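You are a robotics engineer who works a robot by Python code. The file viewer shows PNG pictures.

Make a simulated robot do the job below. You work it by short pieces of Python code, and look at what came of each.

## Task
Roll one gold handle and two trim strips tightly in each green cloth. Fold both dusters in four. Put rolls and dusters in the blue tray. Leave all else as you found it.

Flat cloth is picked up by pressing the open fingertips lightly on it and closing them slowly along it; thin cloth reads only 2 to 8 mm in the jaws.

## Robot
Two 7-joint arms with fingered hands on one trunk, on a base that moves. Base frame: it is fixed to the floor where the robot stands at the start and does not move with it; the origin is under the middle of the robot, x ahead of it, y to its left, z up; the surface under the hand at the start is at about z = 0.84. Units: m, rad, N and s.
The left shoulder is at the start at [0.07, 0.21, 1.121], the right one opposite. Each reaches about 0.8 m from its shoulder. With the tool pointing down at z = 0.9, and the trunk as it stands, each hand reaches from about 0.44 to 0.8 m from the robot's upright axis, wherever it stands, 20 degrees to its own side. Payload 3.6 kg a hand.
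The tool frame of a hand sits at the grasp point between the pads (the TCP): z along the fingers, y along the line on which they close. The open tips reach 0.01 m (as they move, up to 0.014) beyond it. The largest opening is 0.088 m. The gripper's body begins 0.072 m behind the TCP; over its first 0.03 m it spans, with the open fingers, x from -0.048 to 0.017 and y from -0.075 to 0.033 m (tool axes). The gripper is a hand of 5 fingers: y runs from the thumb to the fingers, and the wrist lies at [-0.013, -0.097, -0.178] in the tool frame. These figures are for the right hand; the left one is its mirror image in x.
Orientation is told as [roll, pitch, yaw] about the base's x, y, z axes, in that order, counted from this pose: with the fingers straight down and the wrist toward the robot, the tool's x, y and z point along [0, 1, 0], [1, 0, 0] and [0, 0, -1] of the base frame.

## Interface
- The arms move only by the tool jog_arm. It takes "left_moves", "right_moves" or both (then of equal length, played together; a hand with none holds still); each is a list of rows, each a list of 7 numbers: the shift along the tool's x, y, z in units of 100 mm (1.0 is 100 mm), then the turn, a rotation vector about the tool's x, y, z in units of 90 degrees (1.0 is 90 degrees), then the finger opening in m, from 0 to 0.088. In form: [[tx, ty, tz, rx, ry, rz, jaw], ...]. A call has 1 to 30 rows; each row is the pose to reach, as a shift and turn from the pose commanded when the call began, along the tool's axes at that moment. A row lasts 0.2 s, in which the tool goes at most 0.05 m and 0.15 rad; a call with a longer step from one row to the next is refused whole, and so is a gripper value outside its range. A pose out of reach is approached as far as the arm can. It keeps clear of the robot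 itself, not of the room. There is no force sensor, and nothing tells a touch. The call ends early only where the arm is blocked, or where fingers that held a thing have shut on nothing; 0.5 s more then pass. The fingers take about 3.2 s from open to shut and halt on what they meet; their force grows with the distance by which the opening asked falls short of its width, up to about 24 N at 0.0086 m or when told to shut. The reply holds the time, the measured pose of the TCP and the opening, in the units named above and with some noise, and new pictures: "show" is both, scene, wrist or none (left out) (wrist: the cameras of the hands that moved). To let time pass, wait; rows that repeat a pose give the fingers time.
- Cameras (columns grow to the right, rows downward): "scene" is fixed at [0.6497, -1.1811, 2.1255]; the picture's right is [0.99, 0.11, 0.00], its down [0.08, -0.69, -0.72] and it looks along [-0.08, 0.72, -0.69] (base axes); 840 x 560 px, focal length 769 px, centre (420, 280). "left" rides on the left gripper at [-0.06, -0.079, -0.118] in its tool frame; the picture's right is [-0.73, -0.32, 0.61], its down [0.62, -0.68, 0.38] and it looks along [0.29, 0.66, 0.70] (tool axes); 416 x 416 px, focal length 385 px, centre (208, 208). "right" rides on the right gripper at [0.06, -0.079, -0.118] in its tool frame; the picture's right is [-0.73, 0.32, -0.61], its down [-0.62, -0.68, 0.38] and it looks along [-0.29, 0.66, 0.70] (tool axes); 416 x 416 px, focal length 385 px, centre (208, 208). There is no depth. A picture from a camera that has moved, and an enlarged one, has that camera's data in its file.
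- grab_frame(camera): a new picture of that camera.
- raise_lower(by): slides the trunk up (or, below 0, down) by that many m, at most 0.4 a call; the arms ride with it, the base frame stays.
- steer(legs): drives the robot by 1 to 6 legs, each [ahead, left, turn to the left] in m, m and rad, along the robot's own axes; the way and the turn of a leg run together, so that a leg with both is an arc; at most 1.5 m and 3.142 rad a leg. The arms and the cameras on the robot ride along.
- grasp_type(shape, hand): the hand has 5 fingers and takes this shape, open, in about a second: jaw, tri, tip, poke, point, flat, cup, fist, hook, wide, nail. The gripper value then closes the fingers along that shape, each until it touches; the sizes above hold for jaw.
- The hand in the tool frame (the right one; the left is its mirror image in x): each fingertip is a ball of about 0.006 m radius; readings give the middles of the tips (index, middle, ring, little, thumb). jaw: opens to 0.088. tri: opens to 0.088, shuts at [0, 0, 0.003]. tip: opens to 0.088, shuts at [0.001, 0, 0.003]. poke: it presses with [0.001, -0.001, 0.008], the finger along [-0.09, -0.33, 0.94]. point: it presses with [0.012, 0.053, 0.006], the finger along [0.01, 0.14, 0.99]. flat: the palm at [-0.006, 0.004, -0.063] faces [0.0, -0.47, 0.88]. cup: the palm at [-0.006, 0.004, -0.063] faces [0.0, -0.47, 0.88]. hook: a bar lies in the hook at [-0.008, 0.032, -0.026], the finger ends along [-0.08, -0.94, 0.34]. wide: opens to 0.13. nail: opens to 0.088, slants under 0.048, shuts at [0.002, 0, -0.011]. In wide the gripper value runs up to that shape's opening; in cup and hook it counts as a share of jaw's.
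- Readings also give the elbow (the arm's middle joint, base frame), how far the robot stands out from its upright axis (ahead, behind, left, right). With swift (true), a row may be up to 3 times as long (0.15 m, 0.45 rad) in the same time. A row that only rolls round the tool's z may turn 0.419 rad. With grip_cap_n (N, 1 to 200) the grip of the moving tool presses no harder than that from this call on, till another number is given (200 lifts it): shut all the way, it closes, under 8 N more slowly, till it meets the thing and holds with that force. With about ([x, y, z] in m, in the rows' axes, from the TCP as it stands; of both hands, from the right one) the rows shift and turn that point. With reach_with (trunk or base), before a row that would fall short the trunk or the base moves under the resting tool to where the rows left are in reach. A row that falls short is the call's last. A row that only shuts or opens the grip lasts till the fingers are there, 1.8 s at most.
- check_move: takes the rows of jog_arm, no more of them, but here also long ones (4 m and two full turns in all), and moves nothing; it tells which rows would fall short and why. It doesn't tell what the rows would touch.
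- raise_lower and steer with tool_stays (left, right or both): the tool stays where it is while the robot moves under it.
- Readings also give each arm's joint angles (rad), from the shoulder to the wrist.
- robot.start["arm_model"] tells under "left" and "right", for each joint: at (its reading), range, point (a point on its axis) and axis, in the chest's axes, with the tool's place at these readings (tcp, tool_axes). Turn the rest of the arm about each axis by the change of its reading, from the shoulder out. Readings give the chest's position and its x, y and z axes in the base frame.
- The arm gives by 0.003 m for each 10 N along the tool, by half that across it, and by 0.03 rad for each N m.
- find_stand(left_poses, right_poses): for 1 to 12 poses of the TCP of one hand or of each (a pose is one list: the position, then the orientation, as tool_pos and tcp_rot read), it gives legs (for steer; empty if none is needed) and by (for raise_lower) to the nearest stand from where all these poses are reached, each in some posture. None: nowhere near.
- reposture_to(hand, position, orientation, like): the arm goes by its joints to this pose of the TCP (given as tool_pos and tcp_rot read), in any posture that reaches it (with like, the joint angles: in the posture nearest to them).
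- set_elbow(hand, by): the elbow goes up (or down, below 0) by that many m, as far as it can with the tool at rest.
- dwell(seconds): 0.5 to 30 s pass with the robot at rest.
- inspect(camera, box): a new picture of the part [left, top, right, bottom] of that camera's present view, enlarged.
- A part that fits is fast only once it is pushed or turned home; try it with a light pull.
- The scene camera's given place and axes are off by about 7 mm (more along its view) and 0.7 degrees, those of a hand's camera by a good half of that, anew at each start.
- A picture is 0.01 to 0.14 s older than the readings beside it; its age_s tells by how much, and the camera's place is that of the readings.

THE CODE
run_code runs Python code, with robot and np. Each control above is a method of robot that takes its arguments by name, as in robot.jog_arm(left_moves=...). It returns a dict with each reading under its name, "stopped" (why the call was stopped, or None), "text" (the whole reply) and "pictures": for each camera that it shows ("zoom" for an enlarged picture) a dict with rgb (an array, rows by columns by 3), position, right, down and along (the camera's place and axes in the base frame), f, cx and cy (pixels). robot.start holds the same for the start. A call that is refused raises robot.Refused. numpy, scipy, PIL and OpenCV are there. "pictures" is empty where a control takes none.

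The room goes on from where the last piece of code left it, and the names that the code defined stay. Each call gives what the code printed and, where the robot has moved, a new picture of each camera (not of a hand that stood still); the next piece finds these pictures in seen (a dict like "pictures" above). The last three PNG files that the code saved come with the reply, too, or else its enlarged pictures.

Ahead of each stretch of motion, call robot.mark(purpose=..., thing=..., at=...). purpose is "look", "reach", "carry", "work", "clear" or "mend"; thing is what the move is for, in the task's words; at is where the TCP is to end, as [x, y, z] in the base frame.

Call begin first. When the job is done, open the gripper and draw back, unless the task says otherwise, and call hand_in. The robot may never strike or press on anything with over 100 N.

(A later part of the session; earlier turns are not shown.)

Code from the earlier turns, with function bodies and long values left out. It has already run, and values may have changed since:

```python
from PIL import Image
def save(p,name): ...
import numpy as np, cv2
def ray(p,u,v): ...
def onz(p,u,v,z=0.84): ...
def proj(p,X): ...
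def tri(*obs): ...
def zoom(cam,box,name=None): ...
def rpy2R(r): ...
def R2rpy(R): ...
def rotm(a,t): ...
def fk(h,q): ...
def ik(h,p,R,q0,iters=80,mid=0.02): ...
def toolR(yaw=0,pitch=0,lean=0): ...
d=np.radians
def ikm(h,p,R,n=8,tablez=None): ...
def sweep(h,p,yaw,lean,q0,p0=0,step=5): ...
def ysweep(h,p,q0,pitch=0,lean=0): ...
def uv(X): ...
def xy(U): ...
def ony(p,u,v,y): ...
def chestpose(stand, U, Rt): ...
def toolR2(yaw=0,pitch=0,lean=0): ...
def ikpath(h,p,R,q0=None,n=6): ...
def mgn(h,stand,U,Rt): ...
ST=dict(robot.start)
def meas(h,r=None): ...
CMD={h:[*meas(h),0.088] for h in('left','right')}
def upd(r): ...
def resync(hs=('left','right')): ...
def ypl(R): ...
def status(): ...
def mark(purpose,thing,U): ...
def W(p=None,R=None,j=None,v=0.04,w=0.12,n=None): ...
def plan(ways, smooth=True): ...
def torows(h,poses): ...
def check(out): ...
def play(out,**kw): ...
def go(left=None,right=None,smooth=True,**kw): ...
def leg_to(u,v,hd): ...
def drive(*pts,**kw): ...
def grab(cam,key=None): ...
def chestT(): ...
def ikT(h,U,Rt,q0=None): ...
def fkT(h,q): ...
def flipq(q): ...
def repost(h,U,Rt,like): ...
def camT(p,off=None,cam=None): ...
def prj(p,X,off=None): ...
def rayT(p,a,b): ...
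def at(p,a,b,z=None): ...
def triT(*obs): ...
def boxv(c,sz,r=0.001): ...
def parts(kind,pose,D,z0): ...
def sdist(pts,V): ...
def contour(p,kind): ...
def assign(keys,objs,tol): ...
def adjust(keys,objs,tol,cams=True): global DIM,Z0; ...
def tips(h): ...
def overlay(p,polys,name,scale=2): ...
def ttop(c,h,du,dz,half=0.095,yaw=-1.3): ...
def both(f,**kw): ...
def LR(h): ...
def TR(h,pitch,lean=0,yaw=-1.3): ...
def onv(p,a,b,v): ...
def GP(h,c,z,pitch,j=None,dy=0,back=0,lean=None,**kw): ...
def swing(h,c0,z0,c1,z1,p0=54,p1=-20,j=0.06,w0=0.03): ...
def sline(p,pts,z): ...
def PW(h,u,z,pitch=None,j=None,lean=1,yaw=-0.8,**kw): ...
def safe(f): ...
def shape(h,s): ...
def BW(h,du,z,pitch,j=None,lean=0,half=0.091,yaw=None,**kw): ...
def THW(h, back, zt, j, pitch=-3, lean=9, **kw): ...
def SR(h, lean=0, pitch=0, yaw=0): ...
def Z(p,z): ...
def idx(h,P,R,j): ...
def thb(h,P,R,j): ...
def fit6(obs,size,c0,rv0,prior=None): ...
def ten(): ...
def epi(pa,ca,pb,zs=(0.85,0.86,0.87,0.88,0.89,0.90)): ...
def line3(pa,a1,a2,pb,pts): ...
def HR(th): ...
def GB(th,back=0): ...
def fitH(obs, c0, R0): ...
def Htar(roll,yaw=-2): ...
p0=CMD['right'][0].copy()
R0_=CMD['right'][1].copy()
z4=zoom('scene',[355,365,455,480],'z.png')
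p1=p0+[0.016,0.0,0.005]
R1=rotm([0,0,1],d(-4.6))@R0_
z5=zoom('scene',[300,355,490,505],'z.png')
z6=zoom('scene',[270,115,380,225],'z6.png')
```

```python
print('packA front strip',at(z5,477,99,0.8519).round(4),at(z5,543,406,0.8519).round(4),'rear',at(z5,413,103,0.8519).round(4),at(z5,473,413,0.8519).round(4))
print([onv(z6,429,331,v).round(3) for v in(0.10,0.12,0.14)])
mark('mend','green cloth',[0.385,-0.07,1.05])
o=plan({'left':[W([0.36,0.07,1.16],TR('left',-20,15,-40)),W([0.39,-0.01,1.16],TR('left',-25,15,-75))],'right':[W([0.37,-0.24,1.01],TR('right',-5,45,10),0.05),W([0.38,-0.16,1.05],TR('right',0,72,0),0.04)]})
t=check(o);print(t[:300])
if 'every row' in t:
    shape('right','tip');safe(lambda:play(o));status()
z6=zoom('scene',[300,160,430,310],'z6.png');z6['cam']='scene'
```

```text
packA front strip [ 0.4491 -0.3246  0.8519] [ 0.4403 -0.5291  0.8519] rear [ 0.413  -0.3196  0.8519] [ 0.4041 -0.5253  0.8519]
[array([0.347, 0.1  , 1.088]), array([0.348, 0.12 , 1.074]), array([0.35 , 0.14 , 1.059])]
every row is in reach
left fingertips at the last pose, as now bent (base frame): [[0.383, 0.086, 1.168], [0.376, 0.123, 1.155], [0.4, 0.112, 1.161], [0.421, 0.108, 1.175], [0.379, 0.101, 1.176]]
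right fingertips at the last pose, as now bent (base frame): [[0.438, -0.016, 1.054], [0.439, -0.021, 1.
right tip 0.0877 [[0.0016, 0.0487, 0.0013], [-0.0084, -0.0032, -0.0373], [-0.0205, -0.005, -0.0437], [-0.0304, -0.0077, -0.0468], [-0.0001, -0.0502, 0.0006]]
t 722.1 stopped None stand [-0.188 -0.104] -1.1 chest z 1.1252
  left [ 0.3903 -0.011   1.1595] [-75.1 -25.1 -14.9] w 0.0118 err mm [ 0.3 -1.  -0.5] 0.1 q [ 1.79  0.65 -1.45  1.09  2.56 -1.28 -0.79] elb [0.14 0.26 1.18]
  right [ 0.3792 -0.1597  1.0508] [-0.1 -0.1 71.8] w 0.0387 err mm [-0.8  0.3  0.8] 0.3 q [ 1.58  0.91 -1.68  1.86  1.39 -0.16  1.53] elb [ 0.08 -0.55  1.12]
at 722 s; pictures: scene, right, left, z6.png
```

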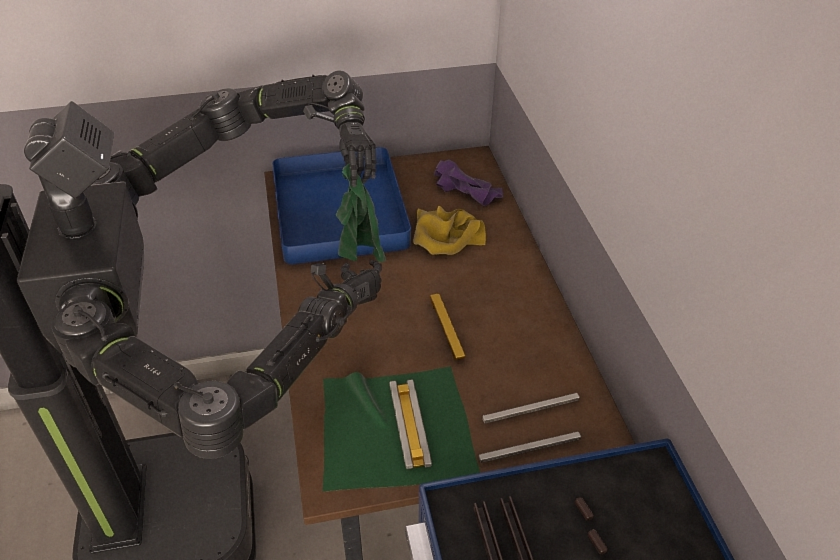

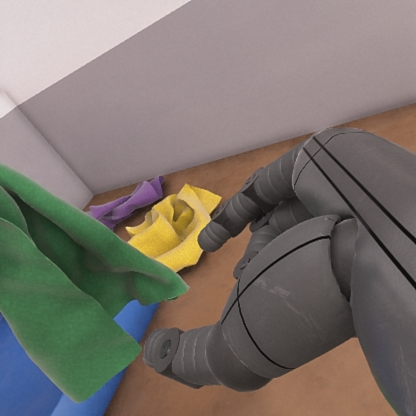

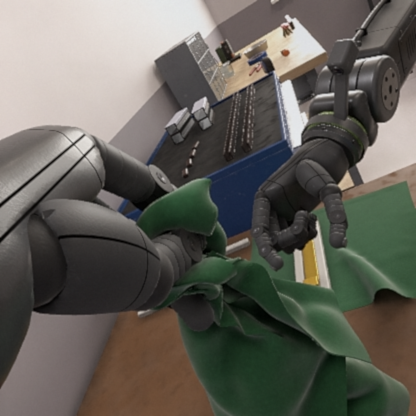

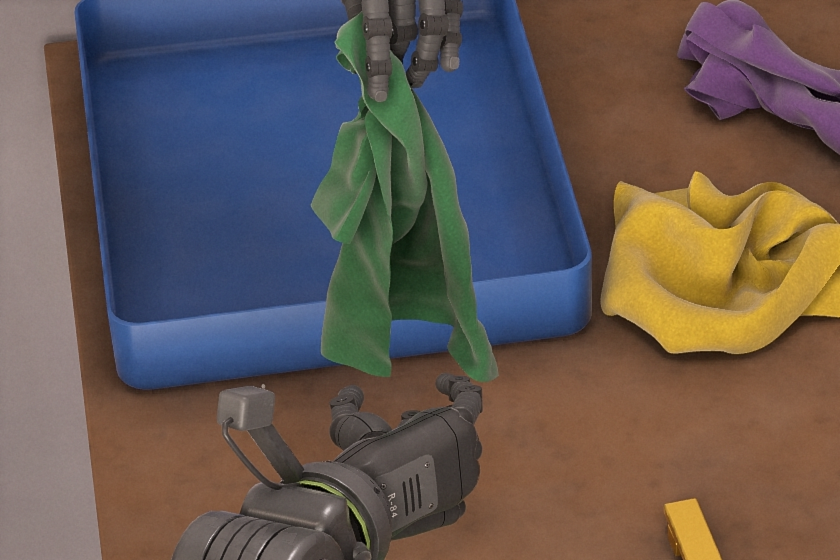

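```python
rp=grab('right')
print('A',triT((z6,390,376),(rp,141,348)),'A2',triT((z6,323,354),(rp,80,403)))
print('B',triT((z6,497,374),(rp,188,289)),triT((z6,482,381),(rp,150,305)),triT((z6,449,348),(rp,128,303)))
print('edge A up',line3(rp,(141,348),(60,265),z6,[(391,330),(391,270)]))
zr=zoom('right',[0,200,216,416],'zr.png');z7=zoom('scene',[330,205,395,270],'z7.png');z7['cam']='scene'
```

```text
A (array([ 0.3824, -0.0779,  0.9912]), [0.0003, 0.0003]) A2 (array([ 0.3468, -0.0489,  0.9901]), [0.0005, 0.0005])
B (array([ 0.4493, -0.0613,  0.9623]), [0.0023, 0.0023]) (array([ 0.4414, -0.031 ,  0.9477]), [0.0107, 0.0107]) (array([ 0.4211, -0.0414,  0.9817]), [0.006, 0.006])
edge A up [array([ 0.3851, -0.0756,  1.0255]), array([ 0.3878, -0.074 ,  1.0696])]
at 724 s; pictures: zr.png, z7.png
```

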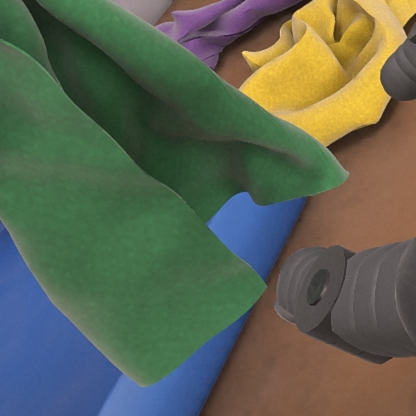

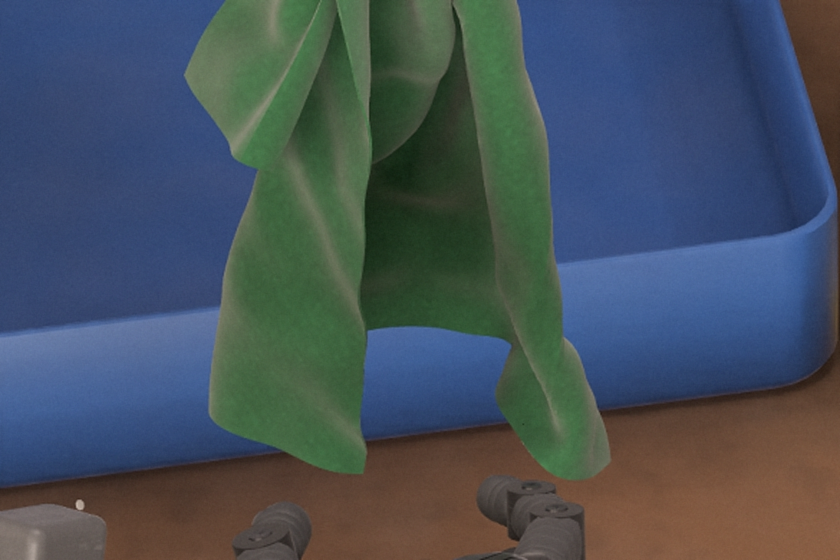

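```python
RR=TR('right',0,70,18);C=np.array([0.368,-0.066,1.010]);P=C-RR[:,2]*0.003
o=plan({'right':[W(P-RR[:,2]*0.04,RR,0.036),W(P,None,0.036,v=0.015),W(j=0.0,n=1),W(n=2)]})
t=check(o);print(t[:100])
if 'every row' in t: safe(lambda:play(o,grip_cap_n=12));status();print(ST['right_fingertips'])
z7=zoom('scene',[320,205,405,285],'z7.png');z7['cam']='scene'
```

```text
every row is in reach
right fingertips at the last pose, as now bent (base frame): [[0.39, 0.069, 1.
t 728.3 stopped None stand [-0.188 -0.104] -1.1 chest z 1.1252
  left [ 0.39   -0.0103  1.1597] [-75.1 -25.1 -14.9] w 0.0118 err mm [-0.  -0.3 -0.3] 0.1 q [ 1.78  0.65 -1.44  1.09  2.56 -1.28 -0.79] elb [0.14 0.26 1.18]
  right [ 0.3677 -0.0684  1.0117] [17.8  0.1 69.9] w 0.0 err mm [-1.2  0.3  0.7] 0.2 q [ 1.28  0.62 -1.36  1.61  2.02 -0.42  0.64] elb [ 0.13 -0.48  1.06]
[[0.0012, 0.0045, 0.0042], [-0.007, -0.0033, -0.0428], [-0.0212, -0.0056, -0.0487], [-0.0304, -0.0074, -0.0539], [0.0003, -0.0058, 0.0044]]
at 728 s; pictures: scene, right, z7.png
```

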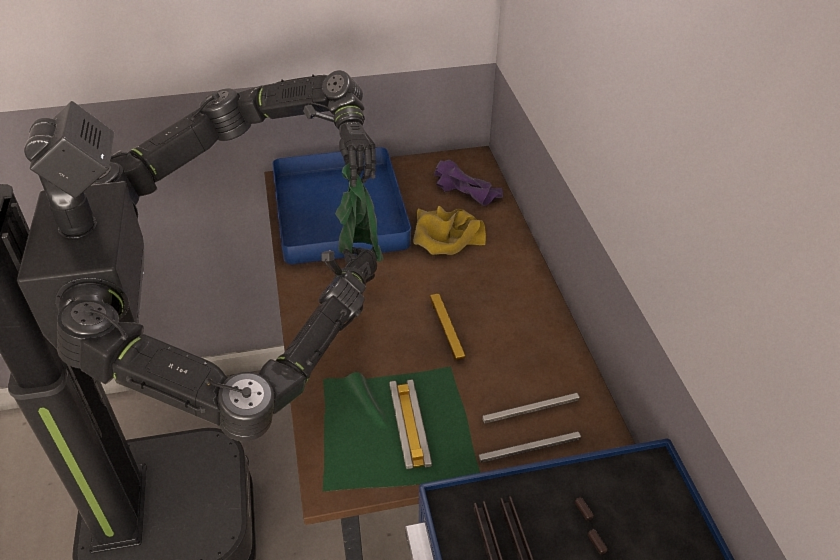

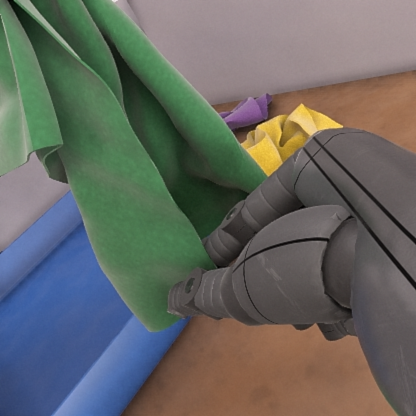

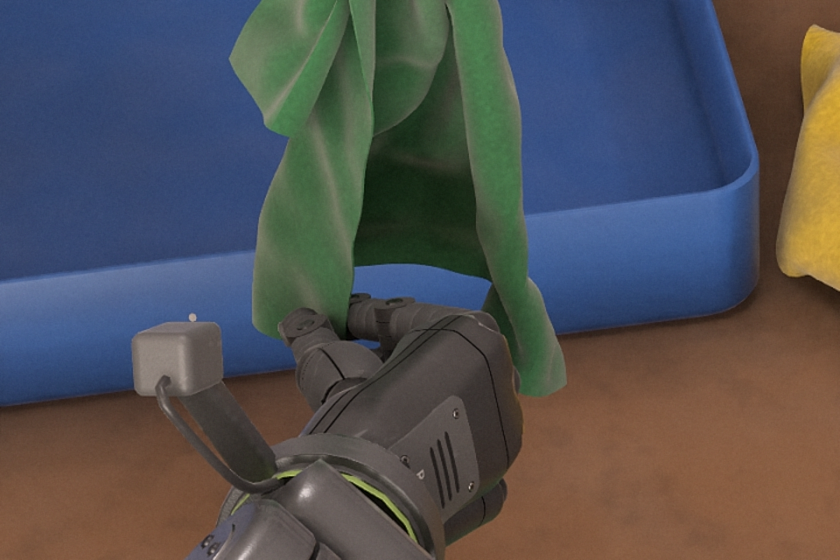

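```python
mark('mend','green cloth',[0.38,-0.13,1.21])
o=plan({'right':[W([0.37,-0.13,1.08],TR('right',0,65,10),v=0.03),W([0.375,-0.13,1.16],TR('right',-5,60,0),v=0.03),W([0.38,-0.13,1.20],None,n=8),W([0.38,-0.13,1.21],None)],
        'left':[W([0.385,0.0,1.11],TR('left',-20,20,-55)),W([0.38,-0.01,1.07],TR('left',-10,35,-30)),W([0.38,-0.01,1.07],None,0.06),W([0.38,0.07,1.07],TR('left',0,60,0),0.07)]})
t=check(o);print(t[:100])
if 'every row' in t: safe(lambda:play(o));shape('left','tip');status()
z7=zoom('scene',[280,170,440,340],'z7.png');z7['cam']='scene'
```

```text
every row is in reach
left fingertips at the last pose, as now bent (base frame): [[0.369, 0.188, 1.
left tip 0.0753 [[-0.0002, 0.0491, 0.0019], [0.0078, -0.003, -0.0377], [0.0206, -0.006, -0.0417], [0.0307, -0.007, -0.0463], [0.0, -0.0507, 0.0012]]
t 735.0 stopped None stand [-0.188 -0.104] -1.1 chest z 1.1246
  left [0.3799 0.0695 1.0703] [  0.1  -0.1 -60.1] w 0.0753 err mm [-0.1 -0.5  0.3] 0.2 q [ 1.96  1.17 -1.98  1.8   2.3  -0.4   0.58] elb [0.03 0.37 1.17]
  right [ 0.3791 -0.1296  1.2114] [ 0.2 -4.9 60.2] w 0.0 err mm [-0.9  0.4  1.4] 0.3 q [ 1.96  0.77 -1.58  1.74  1.62 -0.57  1.46] elb [ 0.09 -0.51  1.22]
at 735 s; pictures: scene, right, left, z7.png
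```

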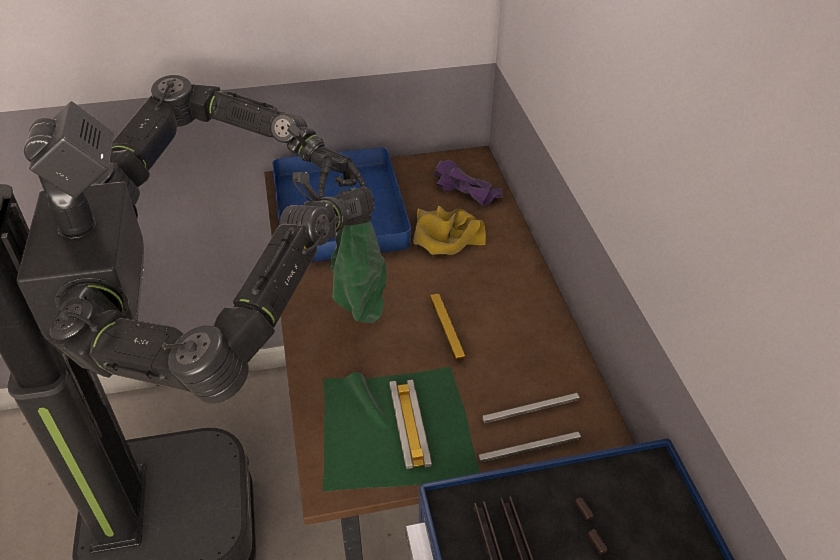

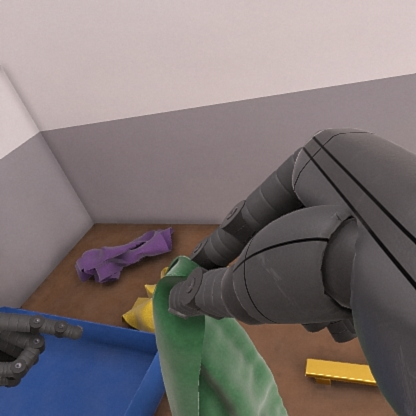

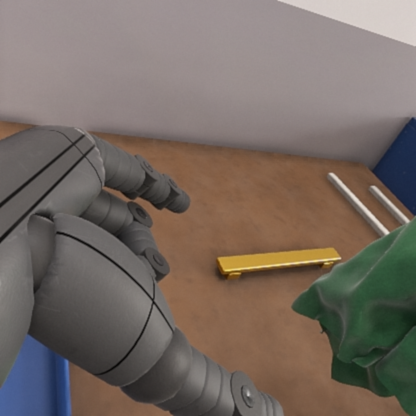

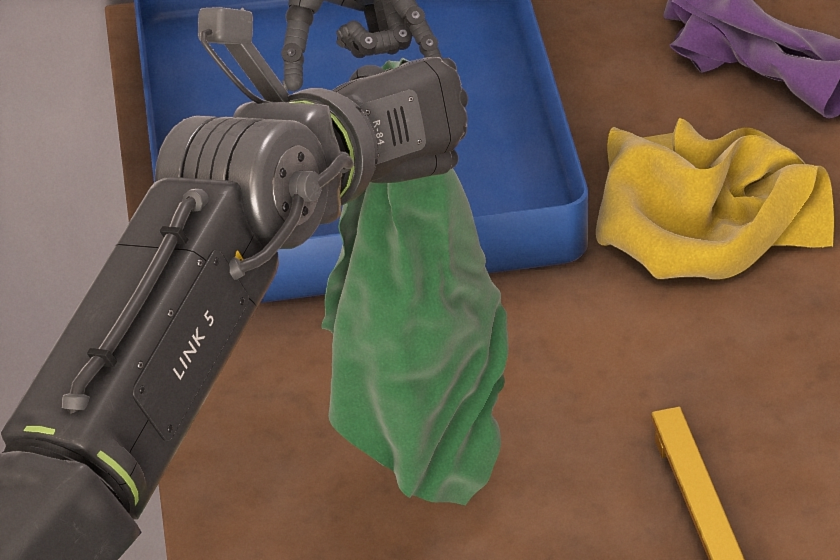

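```python
l1=grab('left')
for z_ in(0.93,0.96,0.99,1.02): X=at(l1,292,307,z_);print(X.round(3),np.linalg.norm(X-meas('right')[0]).round(3),prj(z7,X).round())
o=plan({'left':[W([0.375,0.02,1.02],TR('left',0,65,-30),0.04)]})
t=check(o);print(t[:100])
if 'every row' in t: safe(lambda:play(o));status()
l2=grab('left');Image.fromarray(cv2.resize(np.hstack([l1['rgb'],l2['rgb']]),None,fx=2,fy=2,interpolation=cv2.INTER_CUBIC)).save('lr.png')
```

```text
[ 0.448 -0.091  0.93 ] 0.292 [[512. 364.]]
[ 0.43  -0.064  0.96 ] 0.265 [[478. 309.]]
[ 0.413 -0.036  0.99 ] 0.243 [[444. 254.]]
[ 0.395 -0.008  1.02 ] 0.227 [[410. 198.]]
every row is in reach
left fingertips at the last pose, as now bent (base frame): [[0.397, 0.126, 1.
t 738.8 stopped None stand [-0.188 -0.104] -1.1 chest z 1.1244
  left [0.374  0.0192 1.0201] [-30.    0.  -64.9] w 0.036 err mm [-1.  -0.8  0.1] 0.1 q [ 1.39  0.9  -1.41  1.37  2.6  -0.96 -0.03] elb [0.1  0.32 1.09]
  right [ 0.3789 -0.1297  1.2115] [ 0.2 -4.9 60.2] w 0.0 err mm [-1.1  0.3  1.5] 0.3 q [ 1.96  0.77 -1.58  1.75  1.62 -0.57  1.46] elb [ 0.09 -0.51  1.22]
at 739 s; pictures: scene, left, lr.png
```

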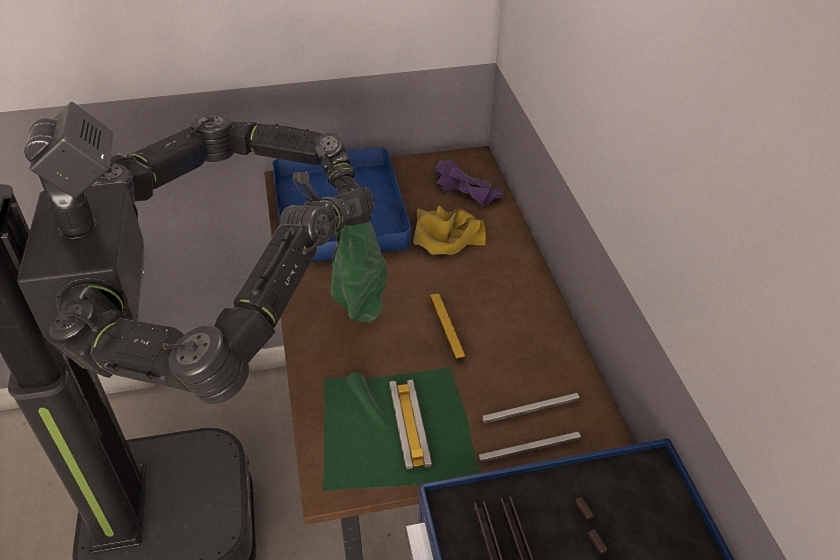

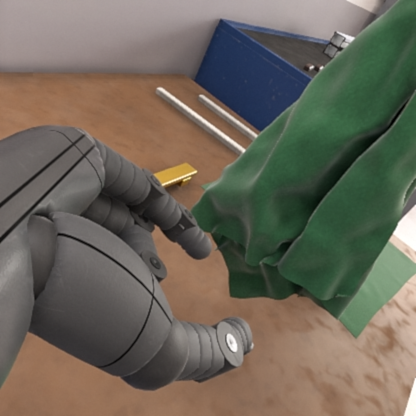

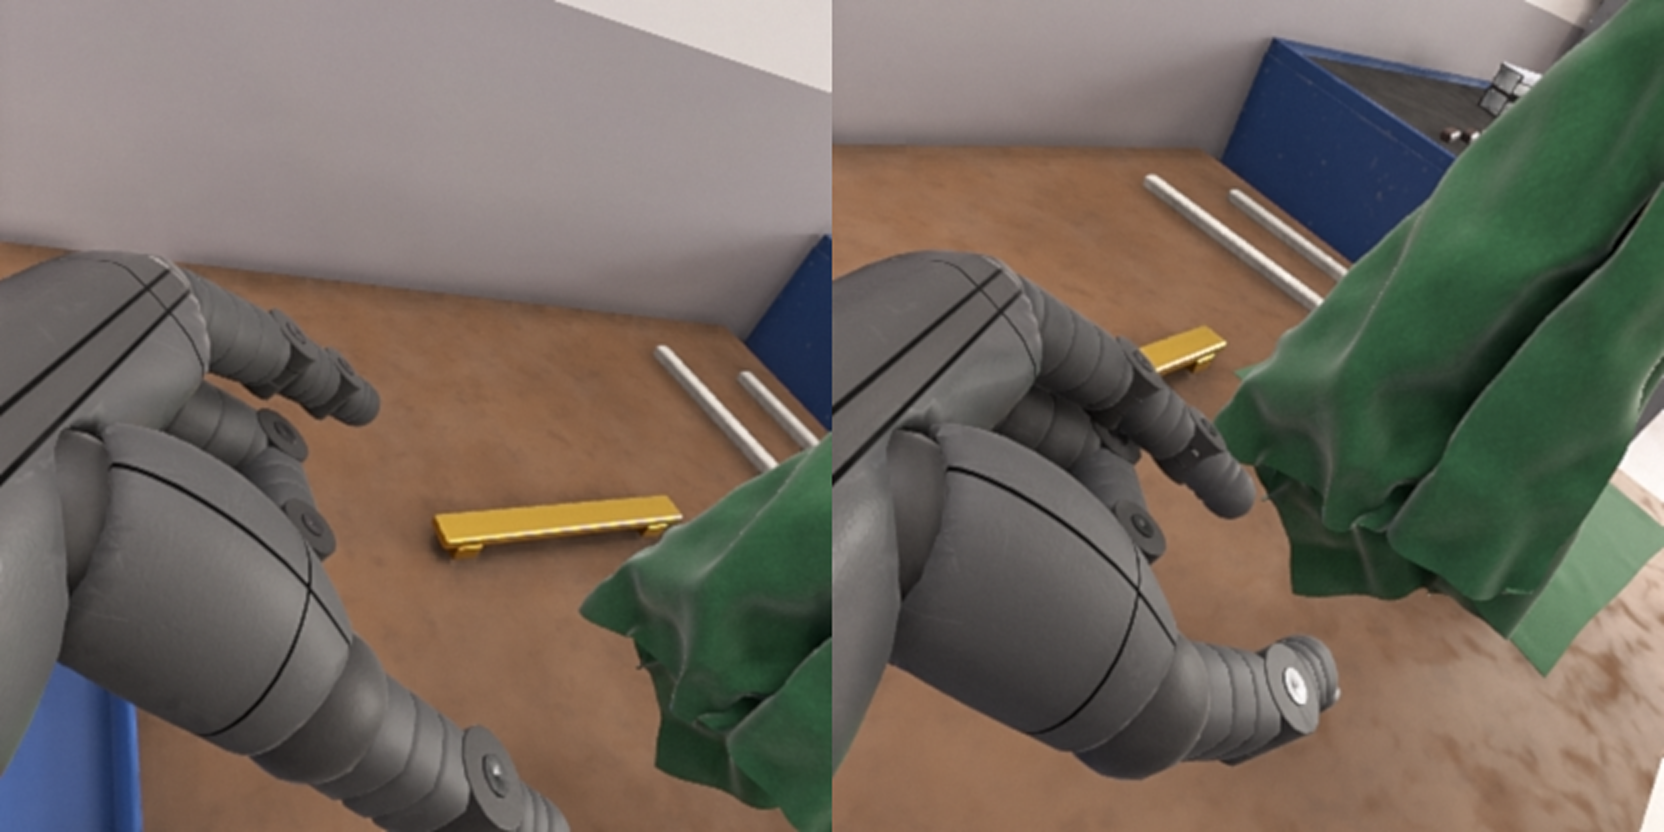

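```python
zl=zoom('left',[180,140,380,340],'zl.png');zl['cam']='left'
im=cv2.resize(np.clip(zl['rgb'].astype(float)*1.7,0,255).astype(np.uint8),None,fx=2,fy=2,interpolation=cv2.INTER_CUBIC);Image.fromarray(im).save('zl.png')
zl3=zoom('left',[266,0,416,200]);zl3['cam']='left';Image.fromarray(cv2.resize(np.clip(zl3['rgb'].astype(float)*1.7,0,255).astype(np.uint8),None,fx=2,fy=2,interpolation=cv2.INTER_CUBIC)).save('zl3.png')
print(triT((l1,292,307),(l2,191,208)),triT((l1,350,361),(l2,262,262)),triT((l1,365,355),(l2,280,266)),triT((l1,328,382),(l2,230,297)))
```

```text
(array([ 0.4121, -0.0264,  1.003 ]), [0.0061, 0.0061]) (array([ 0.3782, -0.0807,  0.969 ]), [0.0013, 0.0013]) (array([ 0.3692, -0.072 ,  0.987 ]), [0.0036, 0.0036]) (array([ 0.3909, -0.1225,  0.8886]), [0.0012, 0.0012])
at 740 s; pictures: zl.png, zl3.png
```

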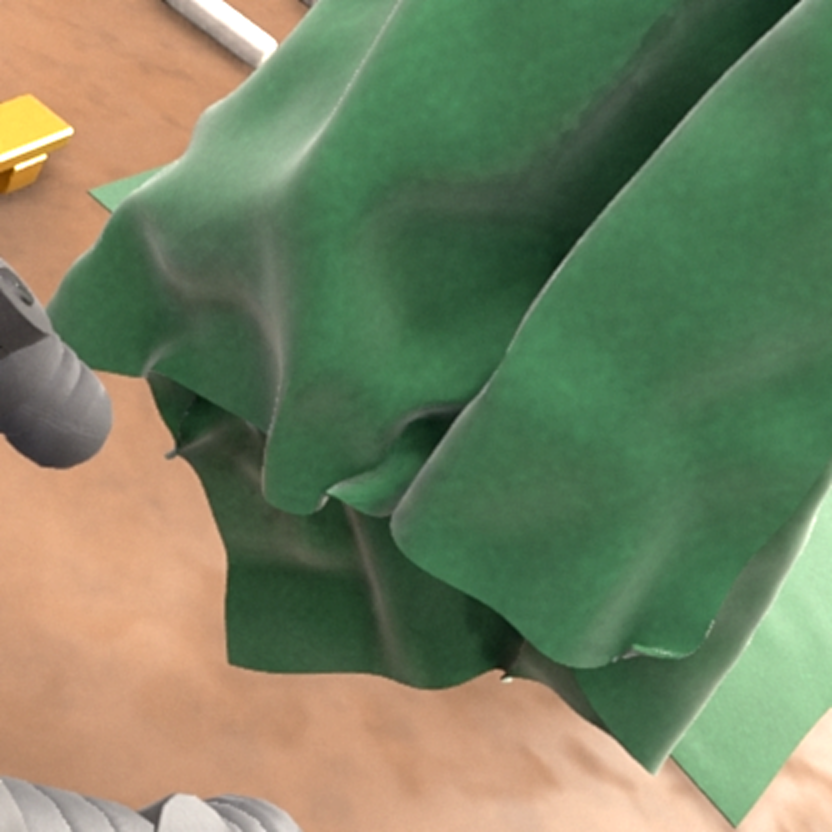

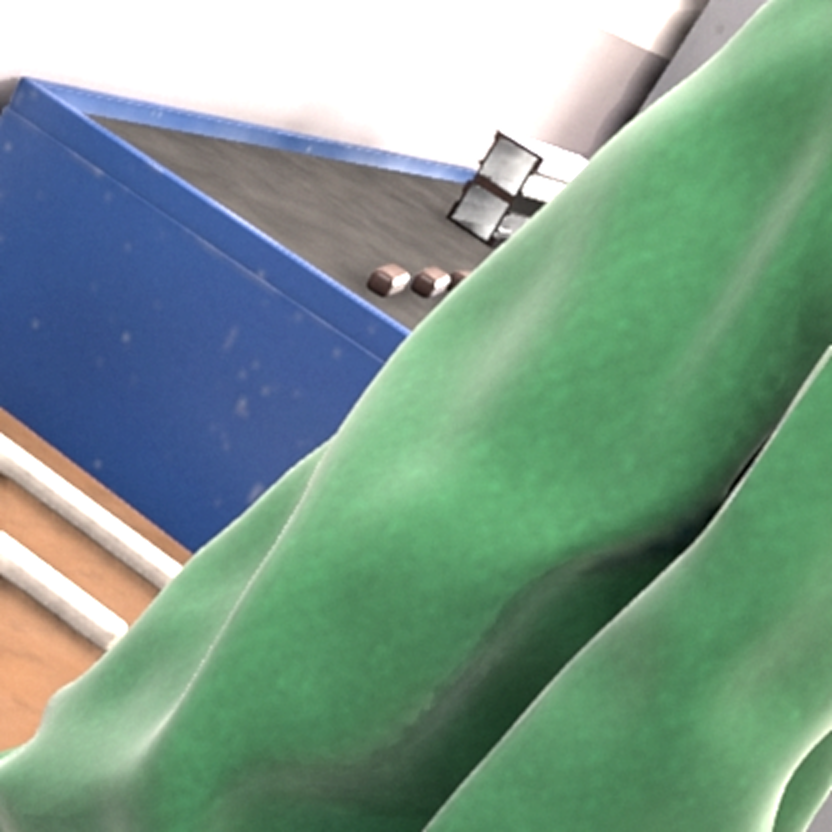

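```python
z7=zoom('scene',[315,225,395,325],'z7.png');z7['cam']='scene'
for nm,c in dict(c1=(712,622),c1b=(690,655),c2=(655,772),low=(230,665),edge=(832,470)).items():
    print(nm,[(z_,prj(z7,at(zl,c[0]/2,c[1]/2,z_))[0].round().tolist(),np.linalg.norm(at(zl,c[0]/2,c[1]/2,z_)-meas('right')[0]).round(3)) for z_ in(0.92,0.95,0.98,1.01,1.04)])
```

```text
c1 [(0.92, [330.0, 590.0], np.float64(0.308)), (0.95, [316.0, 443.0], np.float64(0.269)), (0.98, [303.0, 299.0], np.float64(0.238)), (1.01, [290.0, 157.0], np.float64(0.218)), (1.04, [277.0, 17.0], np.float64(0.213))]
c1b [(0.92, [323.0, 559.0], np.float64(0.304)), (0.95, [311.0, 418.0], np.float64(0.268)), (0.98, [298.0, 279.0], np.float64(0.239)), (1.01, [286.0, 141.0], np.float64(0.221)), (1.04, [274.0, 6.0], np.float64(0.217))]
c2 [(0.92, [290.0, 487.0], np.float64(0.3)), (0.95, [283.0, 359.0], np.float64(0.27)), (0.98, [276.0, 231.0], np.float64(0.246)), (1.01, [269.0, 106.0], np.float64(0.231)), (1.04, [262.0, -19.0], np.float64(0.227))]
low [(0.92, [440.0, 351.0], np.float64(0.294)), (0.95, [411.0, 246.0], np.float64(0.271)), (0.98, [381.0, 141.0], np.float64(0.254)), (1.01, [352.0, 36.0], np.float64(0.243)), (1.04, [323.0, -68.0], np.float64(0.24))]
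edge [(0.92, [363.0, 793.0], np.float64(0.349)), (0.95, [343.0, 608.0], np.float64(0.293)), (0.98, [325.0, 428.0], np.float64(0.244)), (1.01, [306.0, 254.0], np.float64(0.208)), (1.04, [289.0, 85.0], np.float64(0.193))]
at 740 s; pictures: z7.png
```

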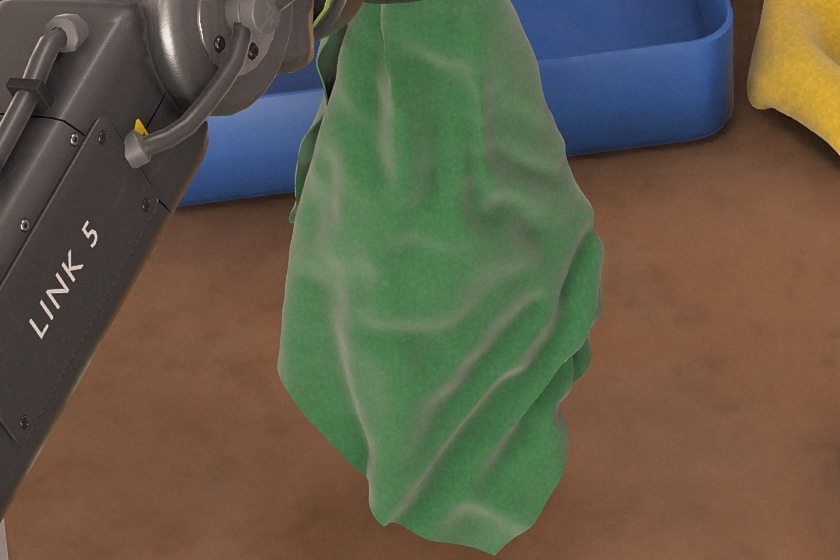

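```python
o=plan({'right':[W([0.38,-0.14,1.215],TR('right',-20,35,50),w=0.08)],'left':[W([0.375,0.02,1.02],TR('left',0,65,-22),0.036)]})
t=check(o);print(t[:200])
if 'every row' in t: safe(lambda:play(o));status()
l3=grab('left');zl=zoom('left',[200,130,416,346]);zl['cam']='left'
Image.fromarray(cv2.resize(np.clip(zl['rgb'].astype(float)*1.6,0,255).astype(np.uint8),None,fx=2,fy=2,interpolation=cv2.INTER_CUBIC)).save('zl.png')
z7=zoom('scene',[310,225,400,325],'z7.png');z7['cam']='scene'
```

```text
every row is in reach
left fingertips at the last pose, as now bent (base frame): [[0.375, 0.133, 1.019], [0.349, 0.177, 1.03], [0.346, 0.188, 1.021], [0.346, 0.197, 1.014], [0.322, 0.136, 1.019]]
rig
t 742.9 stopped None stand [-0.188 -0.104] -1.1 chest z 1.1244
  left [0.3743 0.019  1.0202] [-22.    0.1 -65. ] w 0.0378 err mm [-0.7 -1.   0.2] 0.1 q [ 1.34  0.97 -1.35  1.52  2.49 -0.78  0.12] elb [0.08 0.34 1.08]
  right [ 0.3789 -0.1396  1.2161] [ 49.9 -20.1  34.9] w 0.0 err mm [-1.1  0.4  1.1] 0.2 q [ 1.72  0.51 -1.15  1.16  2.24 -1.17 -0.08] elb [ 0.15 -0.45  1.18]
at 743 s; pictures: scene, right, left, zl.png, z7.png
```

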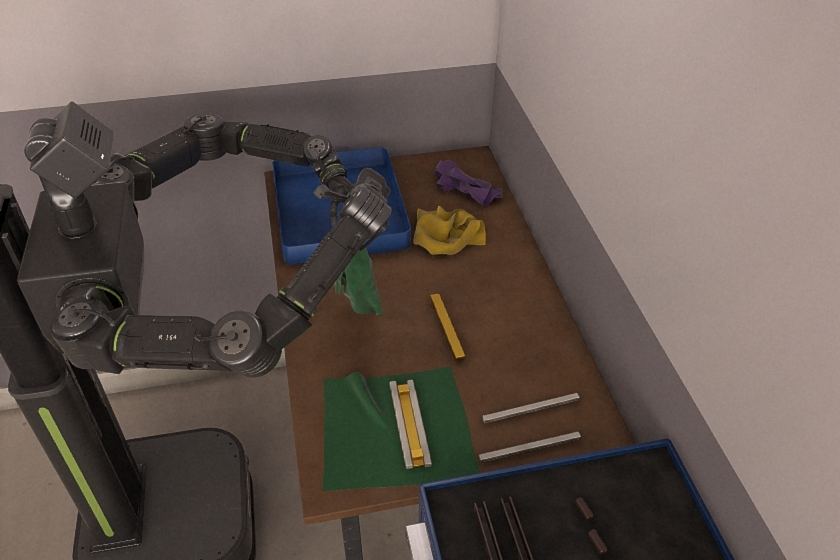

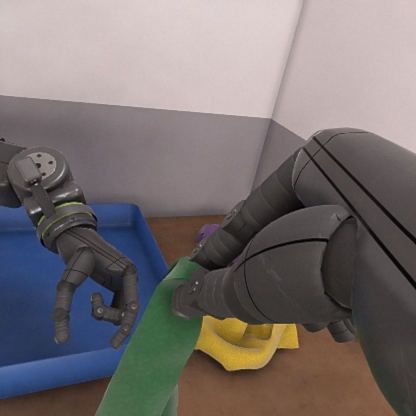

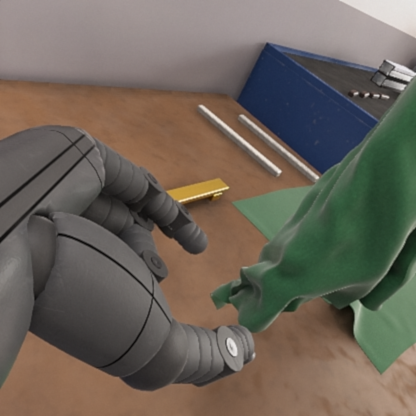

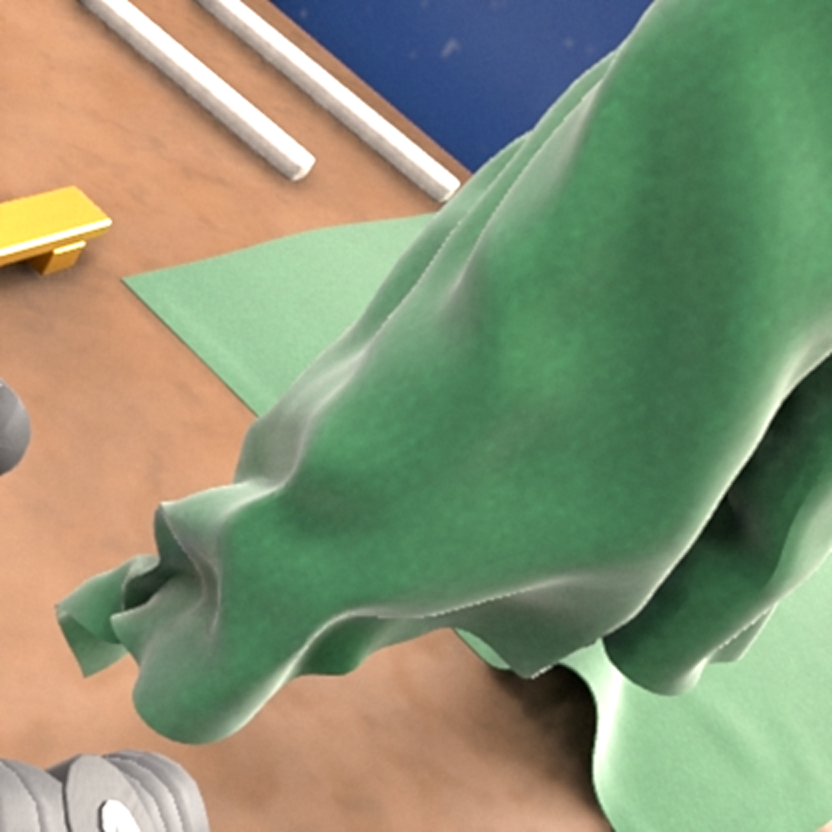

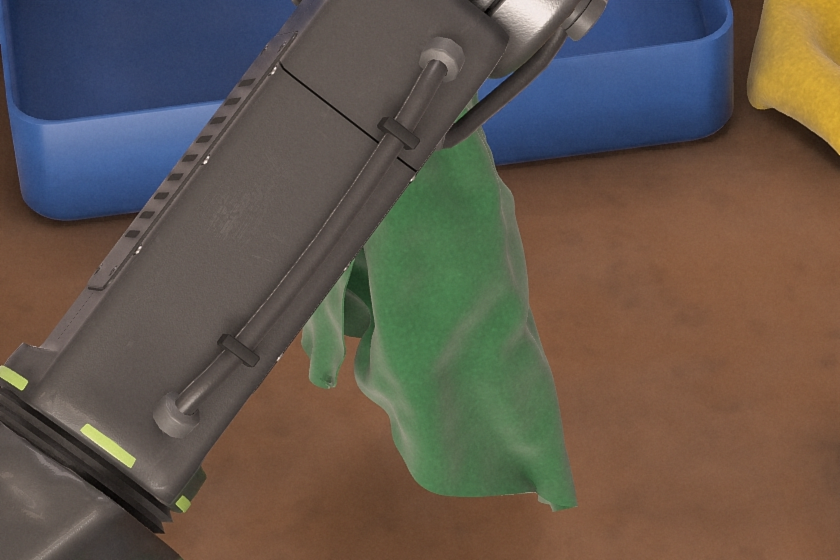

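```python
status()
ps=grab('scene'); pl=grab('left'); pr=grab('right')
save(ps['rgb'],'s.png') if False else None
```

```text
t 742.9 stopped None stand [-0.188 -0.104] -1.1 chest z 1.1244
  left [0.3743 0.019  1.0202] [-22.    0.1 -65. ] w 0.0378 err mm [-0.7 -1.   0.2] 0.1 q [ 1.34  0.97 -1.35  1.52  2.49 -0.78  0.12] elb [0.08 0.34 1.08]
  right [ 0.3789 -0.1396  1.2161] [ 49.9 -20.1  34.9] w 0.0 err mm [-1.1  0.4  1.1] 0.2 q [ 1.72  0.51 -1.15  1.16  2.24 -1.17 -0.08] elb [ 0.15 -0.45  1.18]
at 746 s; pictures: none, as the robot has not moved
```

```python
save(ps,'s.png')
Image.fromarray(cv2.resize(pl['rgb'],None,fx=2,fy=2,interpolation=cv2.INTER_CUBIC)).save('l.png')
zs=zoom('scene',[300,170,440,340],'zs.png'); zs['cam']='scene'
print(zs['rgb'].shape)
```

```text
(560, 840, 3)
at 748 s; pictures: s.png, l.png, zs.png
```

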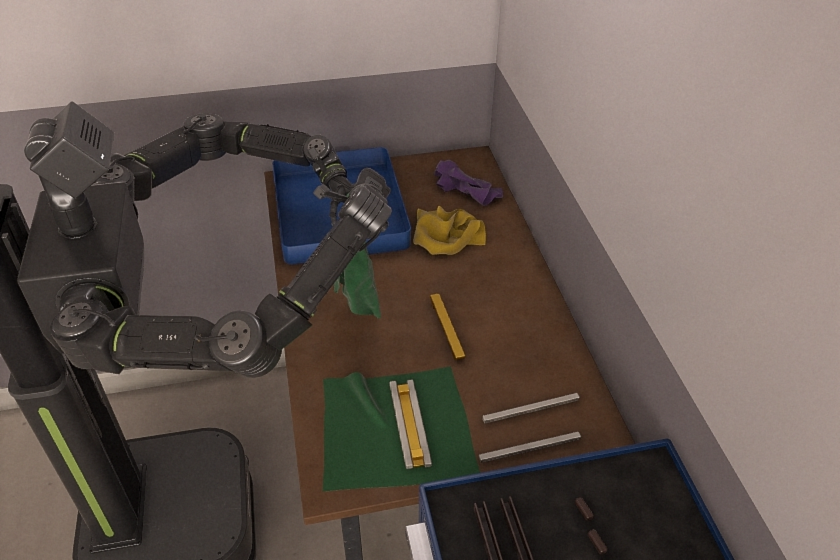

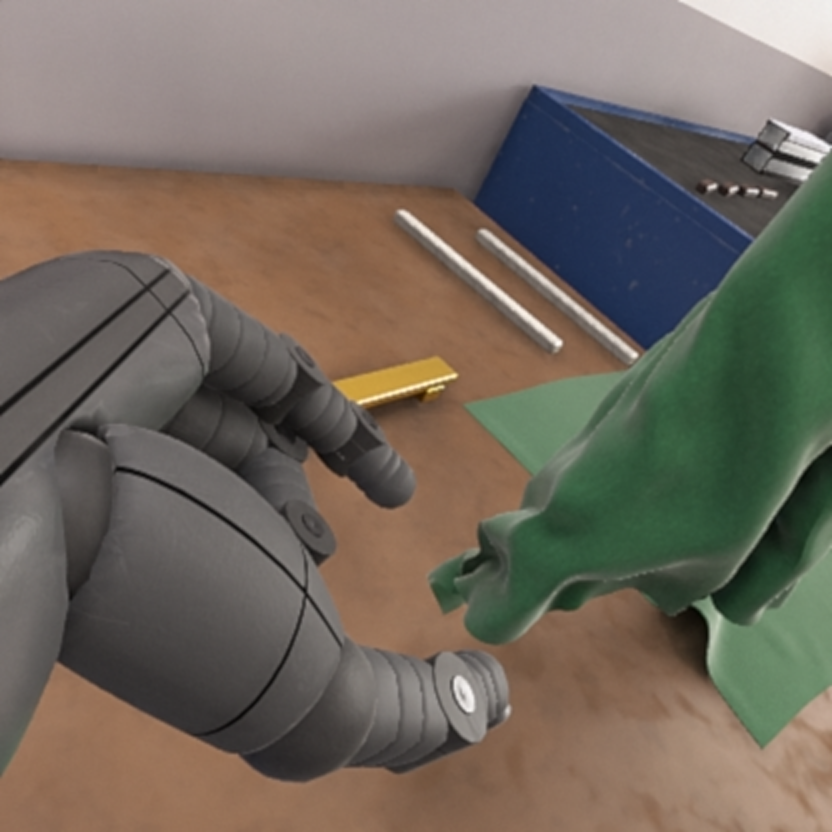

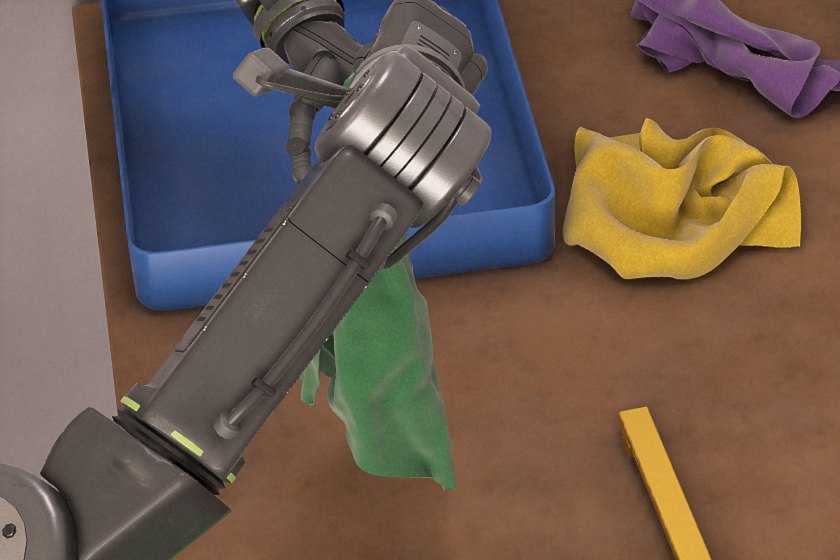

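```python
zl=zoom('left',[200,160,416,376],'zl.png'); zl['cam']='left'
zs=zoom('scene',[320,255,400,325],'zs.png'); zs['cam']='scene'
save(pr,'r.png')
print(zl['rgb'].shape,zs['rgb'].shape)
```

```text
(416, 416, 3) (560, 840, 3)
at 750 s; pictures: zl.png, zs.png, r.png
```

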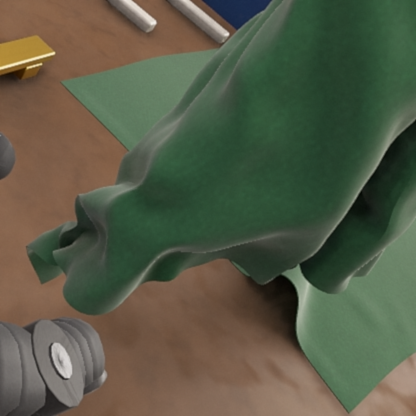

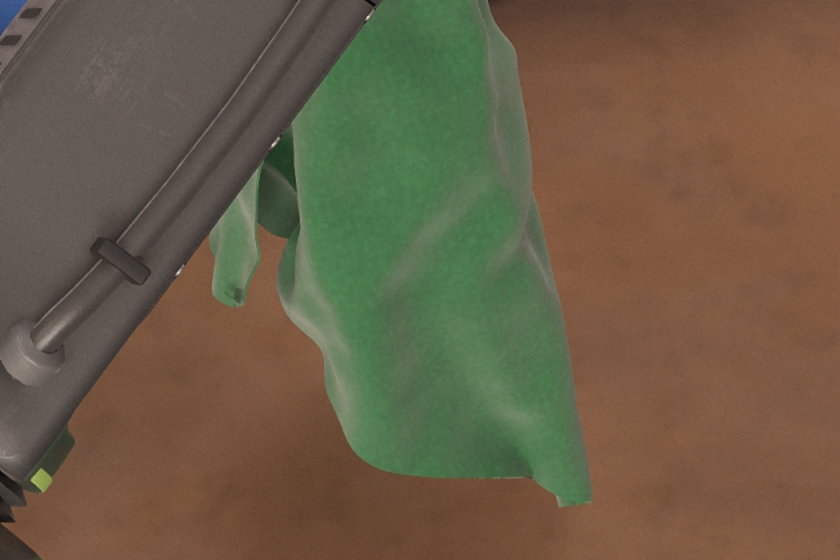

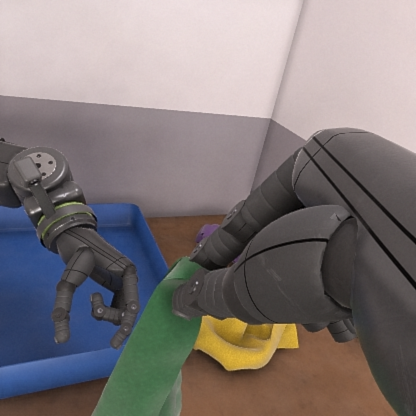

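```python
for a,b in [((263,284),(232,305)),((335,293),(232,305)),((363,277),(232,305)),((335,293),(285,236)),((363,277),(285,236)),((263,284),(285,236)),((45,282),(560,505)),((28,245),(590,500)),((45,282),(590,500)),((28,245),(560,505)),((95,313),(370,468))]:
    X,e=triT((zl,*a),(zs,*b)); print(a,b,X.round(4),e, 'dist',np.linalg.norm(X-meas('right')[0]).round(3))
zl2=zoom('left',[300,220,416,336],'zl2.png'); zl2['cam']='left'
print(camT(zl))
```

```text
(263, 284) (232, 305) [ 0.3352 -0.1289  0.953 ] [0.0086, 0.0086] dist 0.267
(335, 293) (232, 305) [ 0.3253 -0.1417  0.965 ] [0.0004, 0.0004] dist 0.257
(363, 277) (232, 305) [ 0.3238 -0.1501  0.9733] [0.0014, 0.0014] dist 0.249
(335, 293) (285, 236) [ 0.3341 -0.1276  0.9741] [0.0088, 0.0088] dist 0.246
(363, 277) (285, 236) [ 0.3326 -0.1356  0.9819] [0.0097, 0.0097] dist 0.239
(263, 284) (285, 236) [ 0.3435 -0.1158  0.9625] [0.0004, 0.0004] dist 0.257
(45, 282) (560, 505) [ 0.414  -0.134   0.8583] [0.0007, 0.0007] dist 0.36
(28, 245) (590, 500) [ 0.4276 -0.1361  0.8629] [0.0062, 0.0062] dist 0.357
(45, 282) (590, 500) [ 0.4185 -0.1348  0.858 ] [0.0035, 0.0035] dist 0.36
(28, 245) (560, 505) [ 0.423  -0.1352  0.8634] [0.0104, 0.0104] dist 0.355
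(95, 313) (370, 468) [ 0.3726 -0.1251  0.8787] [0.0118, 0.0118] dist 0.338
(array([0.3313, 0.1212, 1.1237]), array([[-0.618 , -0.663 ,  0.4226],
       [-0.6762,  0.174 , -0.7159],
       [ 0.4011, -0.7281, -0.5559]]))
at 752 s; pictures: zl2.png
```

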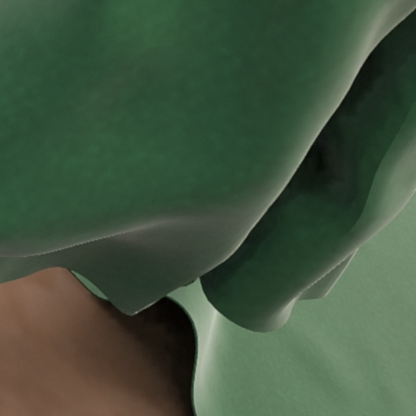

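```python
C1=np.array([0.3435,-0.1158,0.9625]);C2=np.array([0.3253,-0.1417,0.965])
for yaw in (0,20,35,50,65):
    for lean in (55,70):
        R=TR('left',0,lean,yaw)
        P=C2+np.array([0,0,0.012])
        t=check(plan({'left':[W(P-R[:,2]*0.07,R,0.036),W(P,R)]}))
        print(yaw,lean,R[:,2].round(2),R[:,1].round(2),t[:150].replace('\n',' '))
```

```text
0 55 [ 0.   -0.82 -0.57] [1. 0. 0.] every row is in reach left fingertips at the last pose, as now bent (base frame): [[0.377, -0.027, 0.975], [0.339, 0.002, 0.993], [0.332, 0.013, 0.986
0 70 [ 0.   -0.94 -0.34] [1. 0. 0.] every row is in reach left fingertips at the last pose, as now bent (base frame): [[0.377, -0.027, 0.976], [0.338, 0.005, 0.983], [0.332, 0.014, 0.973
20 55 [ 0.28 -0.77 -0.57] [0.94 0.34 0.  ] every row is in reach left fingertips at the last pose, as now bent (base frame): [[0.374, -0.019, 0.975], [0.328, -0.005, 0.993], [0.318, 0.003, 0.98
20 70 [ 0.32 -0.88 -0.34] [0.94 0.34 0.  ] every row is in reach left fingertips at the last pose, as now bent (base frame): [[0.374, -0.019, 0.976], [0.326, -0.002, 0.983], [0.318, 0.004, 0.97
35 55 [ 0.47 -0.67 -0.57] [0.82 0.57 0.  ] every row is in reach left fingertips at the last pose, as now bent (base frame): [[0.37, -0.014, 0.975], [0.322, -0.012, 0.993], [0.31, -0.007, 0.986
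35 70 [ 0.54 -0.77 -0.34] [0.82 0.57 0.  ] every row is in reach left fingertips at the last pose, as now bent (base frame): [[0.37, -0.014, 0.976], [0.32, -0.01, 0.983], [0.31, -0.007, 0.973],
50 55 [ 0.63 -0.53 -0.57] [0.64 0.77 0.  ] left hand would fall short: row 10, 11, 12, 13 (row 10: joint 6, 7 at its end (1 is at the shoulder); short by 0.014 m and 0.105 rad; the last pose is
50 70 [ 0.72 -0.6  -0.34] [0.64 0.77 0.  ] every row is in reach left fingertips at the last pose, as now bent (base frame): [[0.365, -0.011, 0.976], [0.315, -0.02, 0.983], [0.305, -0.019, 0.97
65 55 [ 0.74 -0.35 -0.57] [0.42 0.91 0.  ] left hand would fall short: row 10, 11, 12, 13, 14, 15 (row 10: joint 6, 7 at its end (1 is at the shoulder); short by 0.013 m and 0.105 rad; another 
65 70 [ 0.85 -0.4  -0.34] [0.42 0.91 0.  ] left hand would fall short: row 12, 13, 14, 15 (row 12: the arm would meet the robot's body; short by 0.007 m and 0.052 rad; the last pose is in reach
at 755 s; pictures: scene
```

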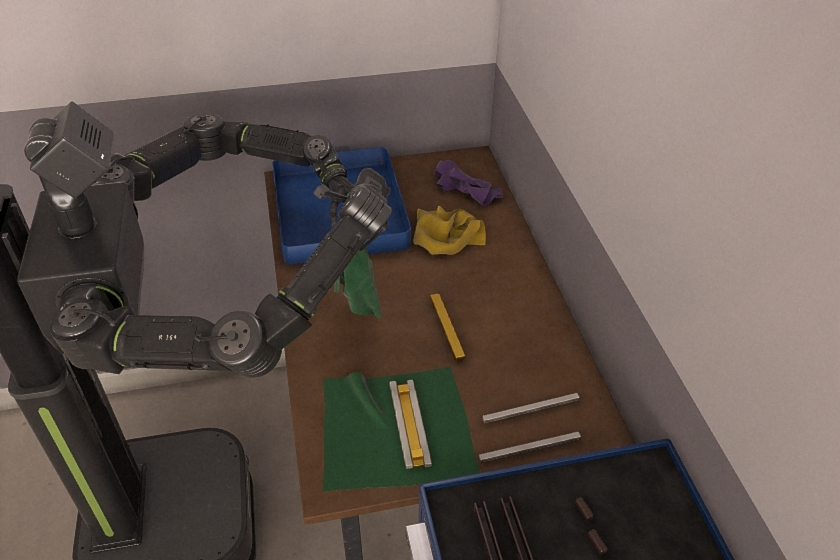

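```python
R=TR('left',0,70,35);P=C2+np.array([0,0,0.012])
mark('reach','green cloth corner',P)
go(left=[W(P-R[:,2]*0.075,R,0.036)])
pl2=grab('left')
print(prj(pl2,np.array([C1,C2])))
zl3=zoom('left',[170,130,390,350],'zl3.png');zl3['cam']='left'
print(prj(zl3,np.array([C1,C2])))
```

```text
[[242.8589 287.4761]
 [281.7155 330.3315]]
[[137.5057 297.4802]
 [210.9444 378.4673]]
at 758 s; pictures: scene, left, zl3.png
```

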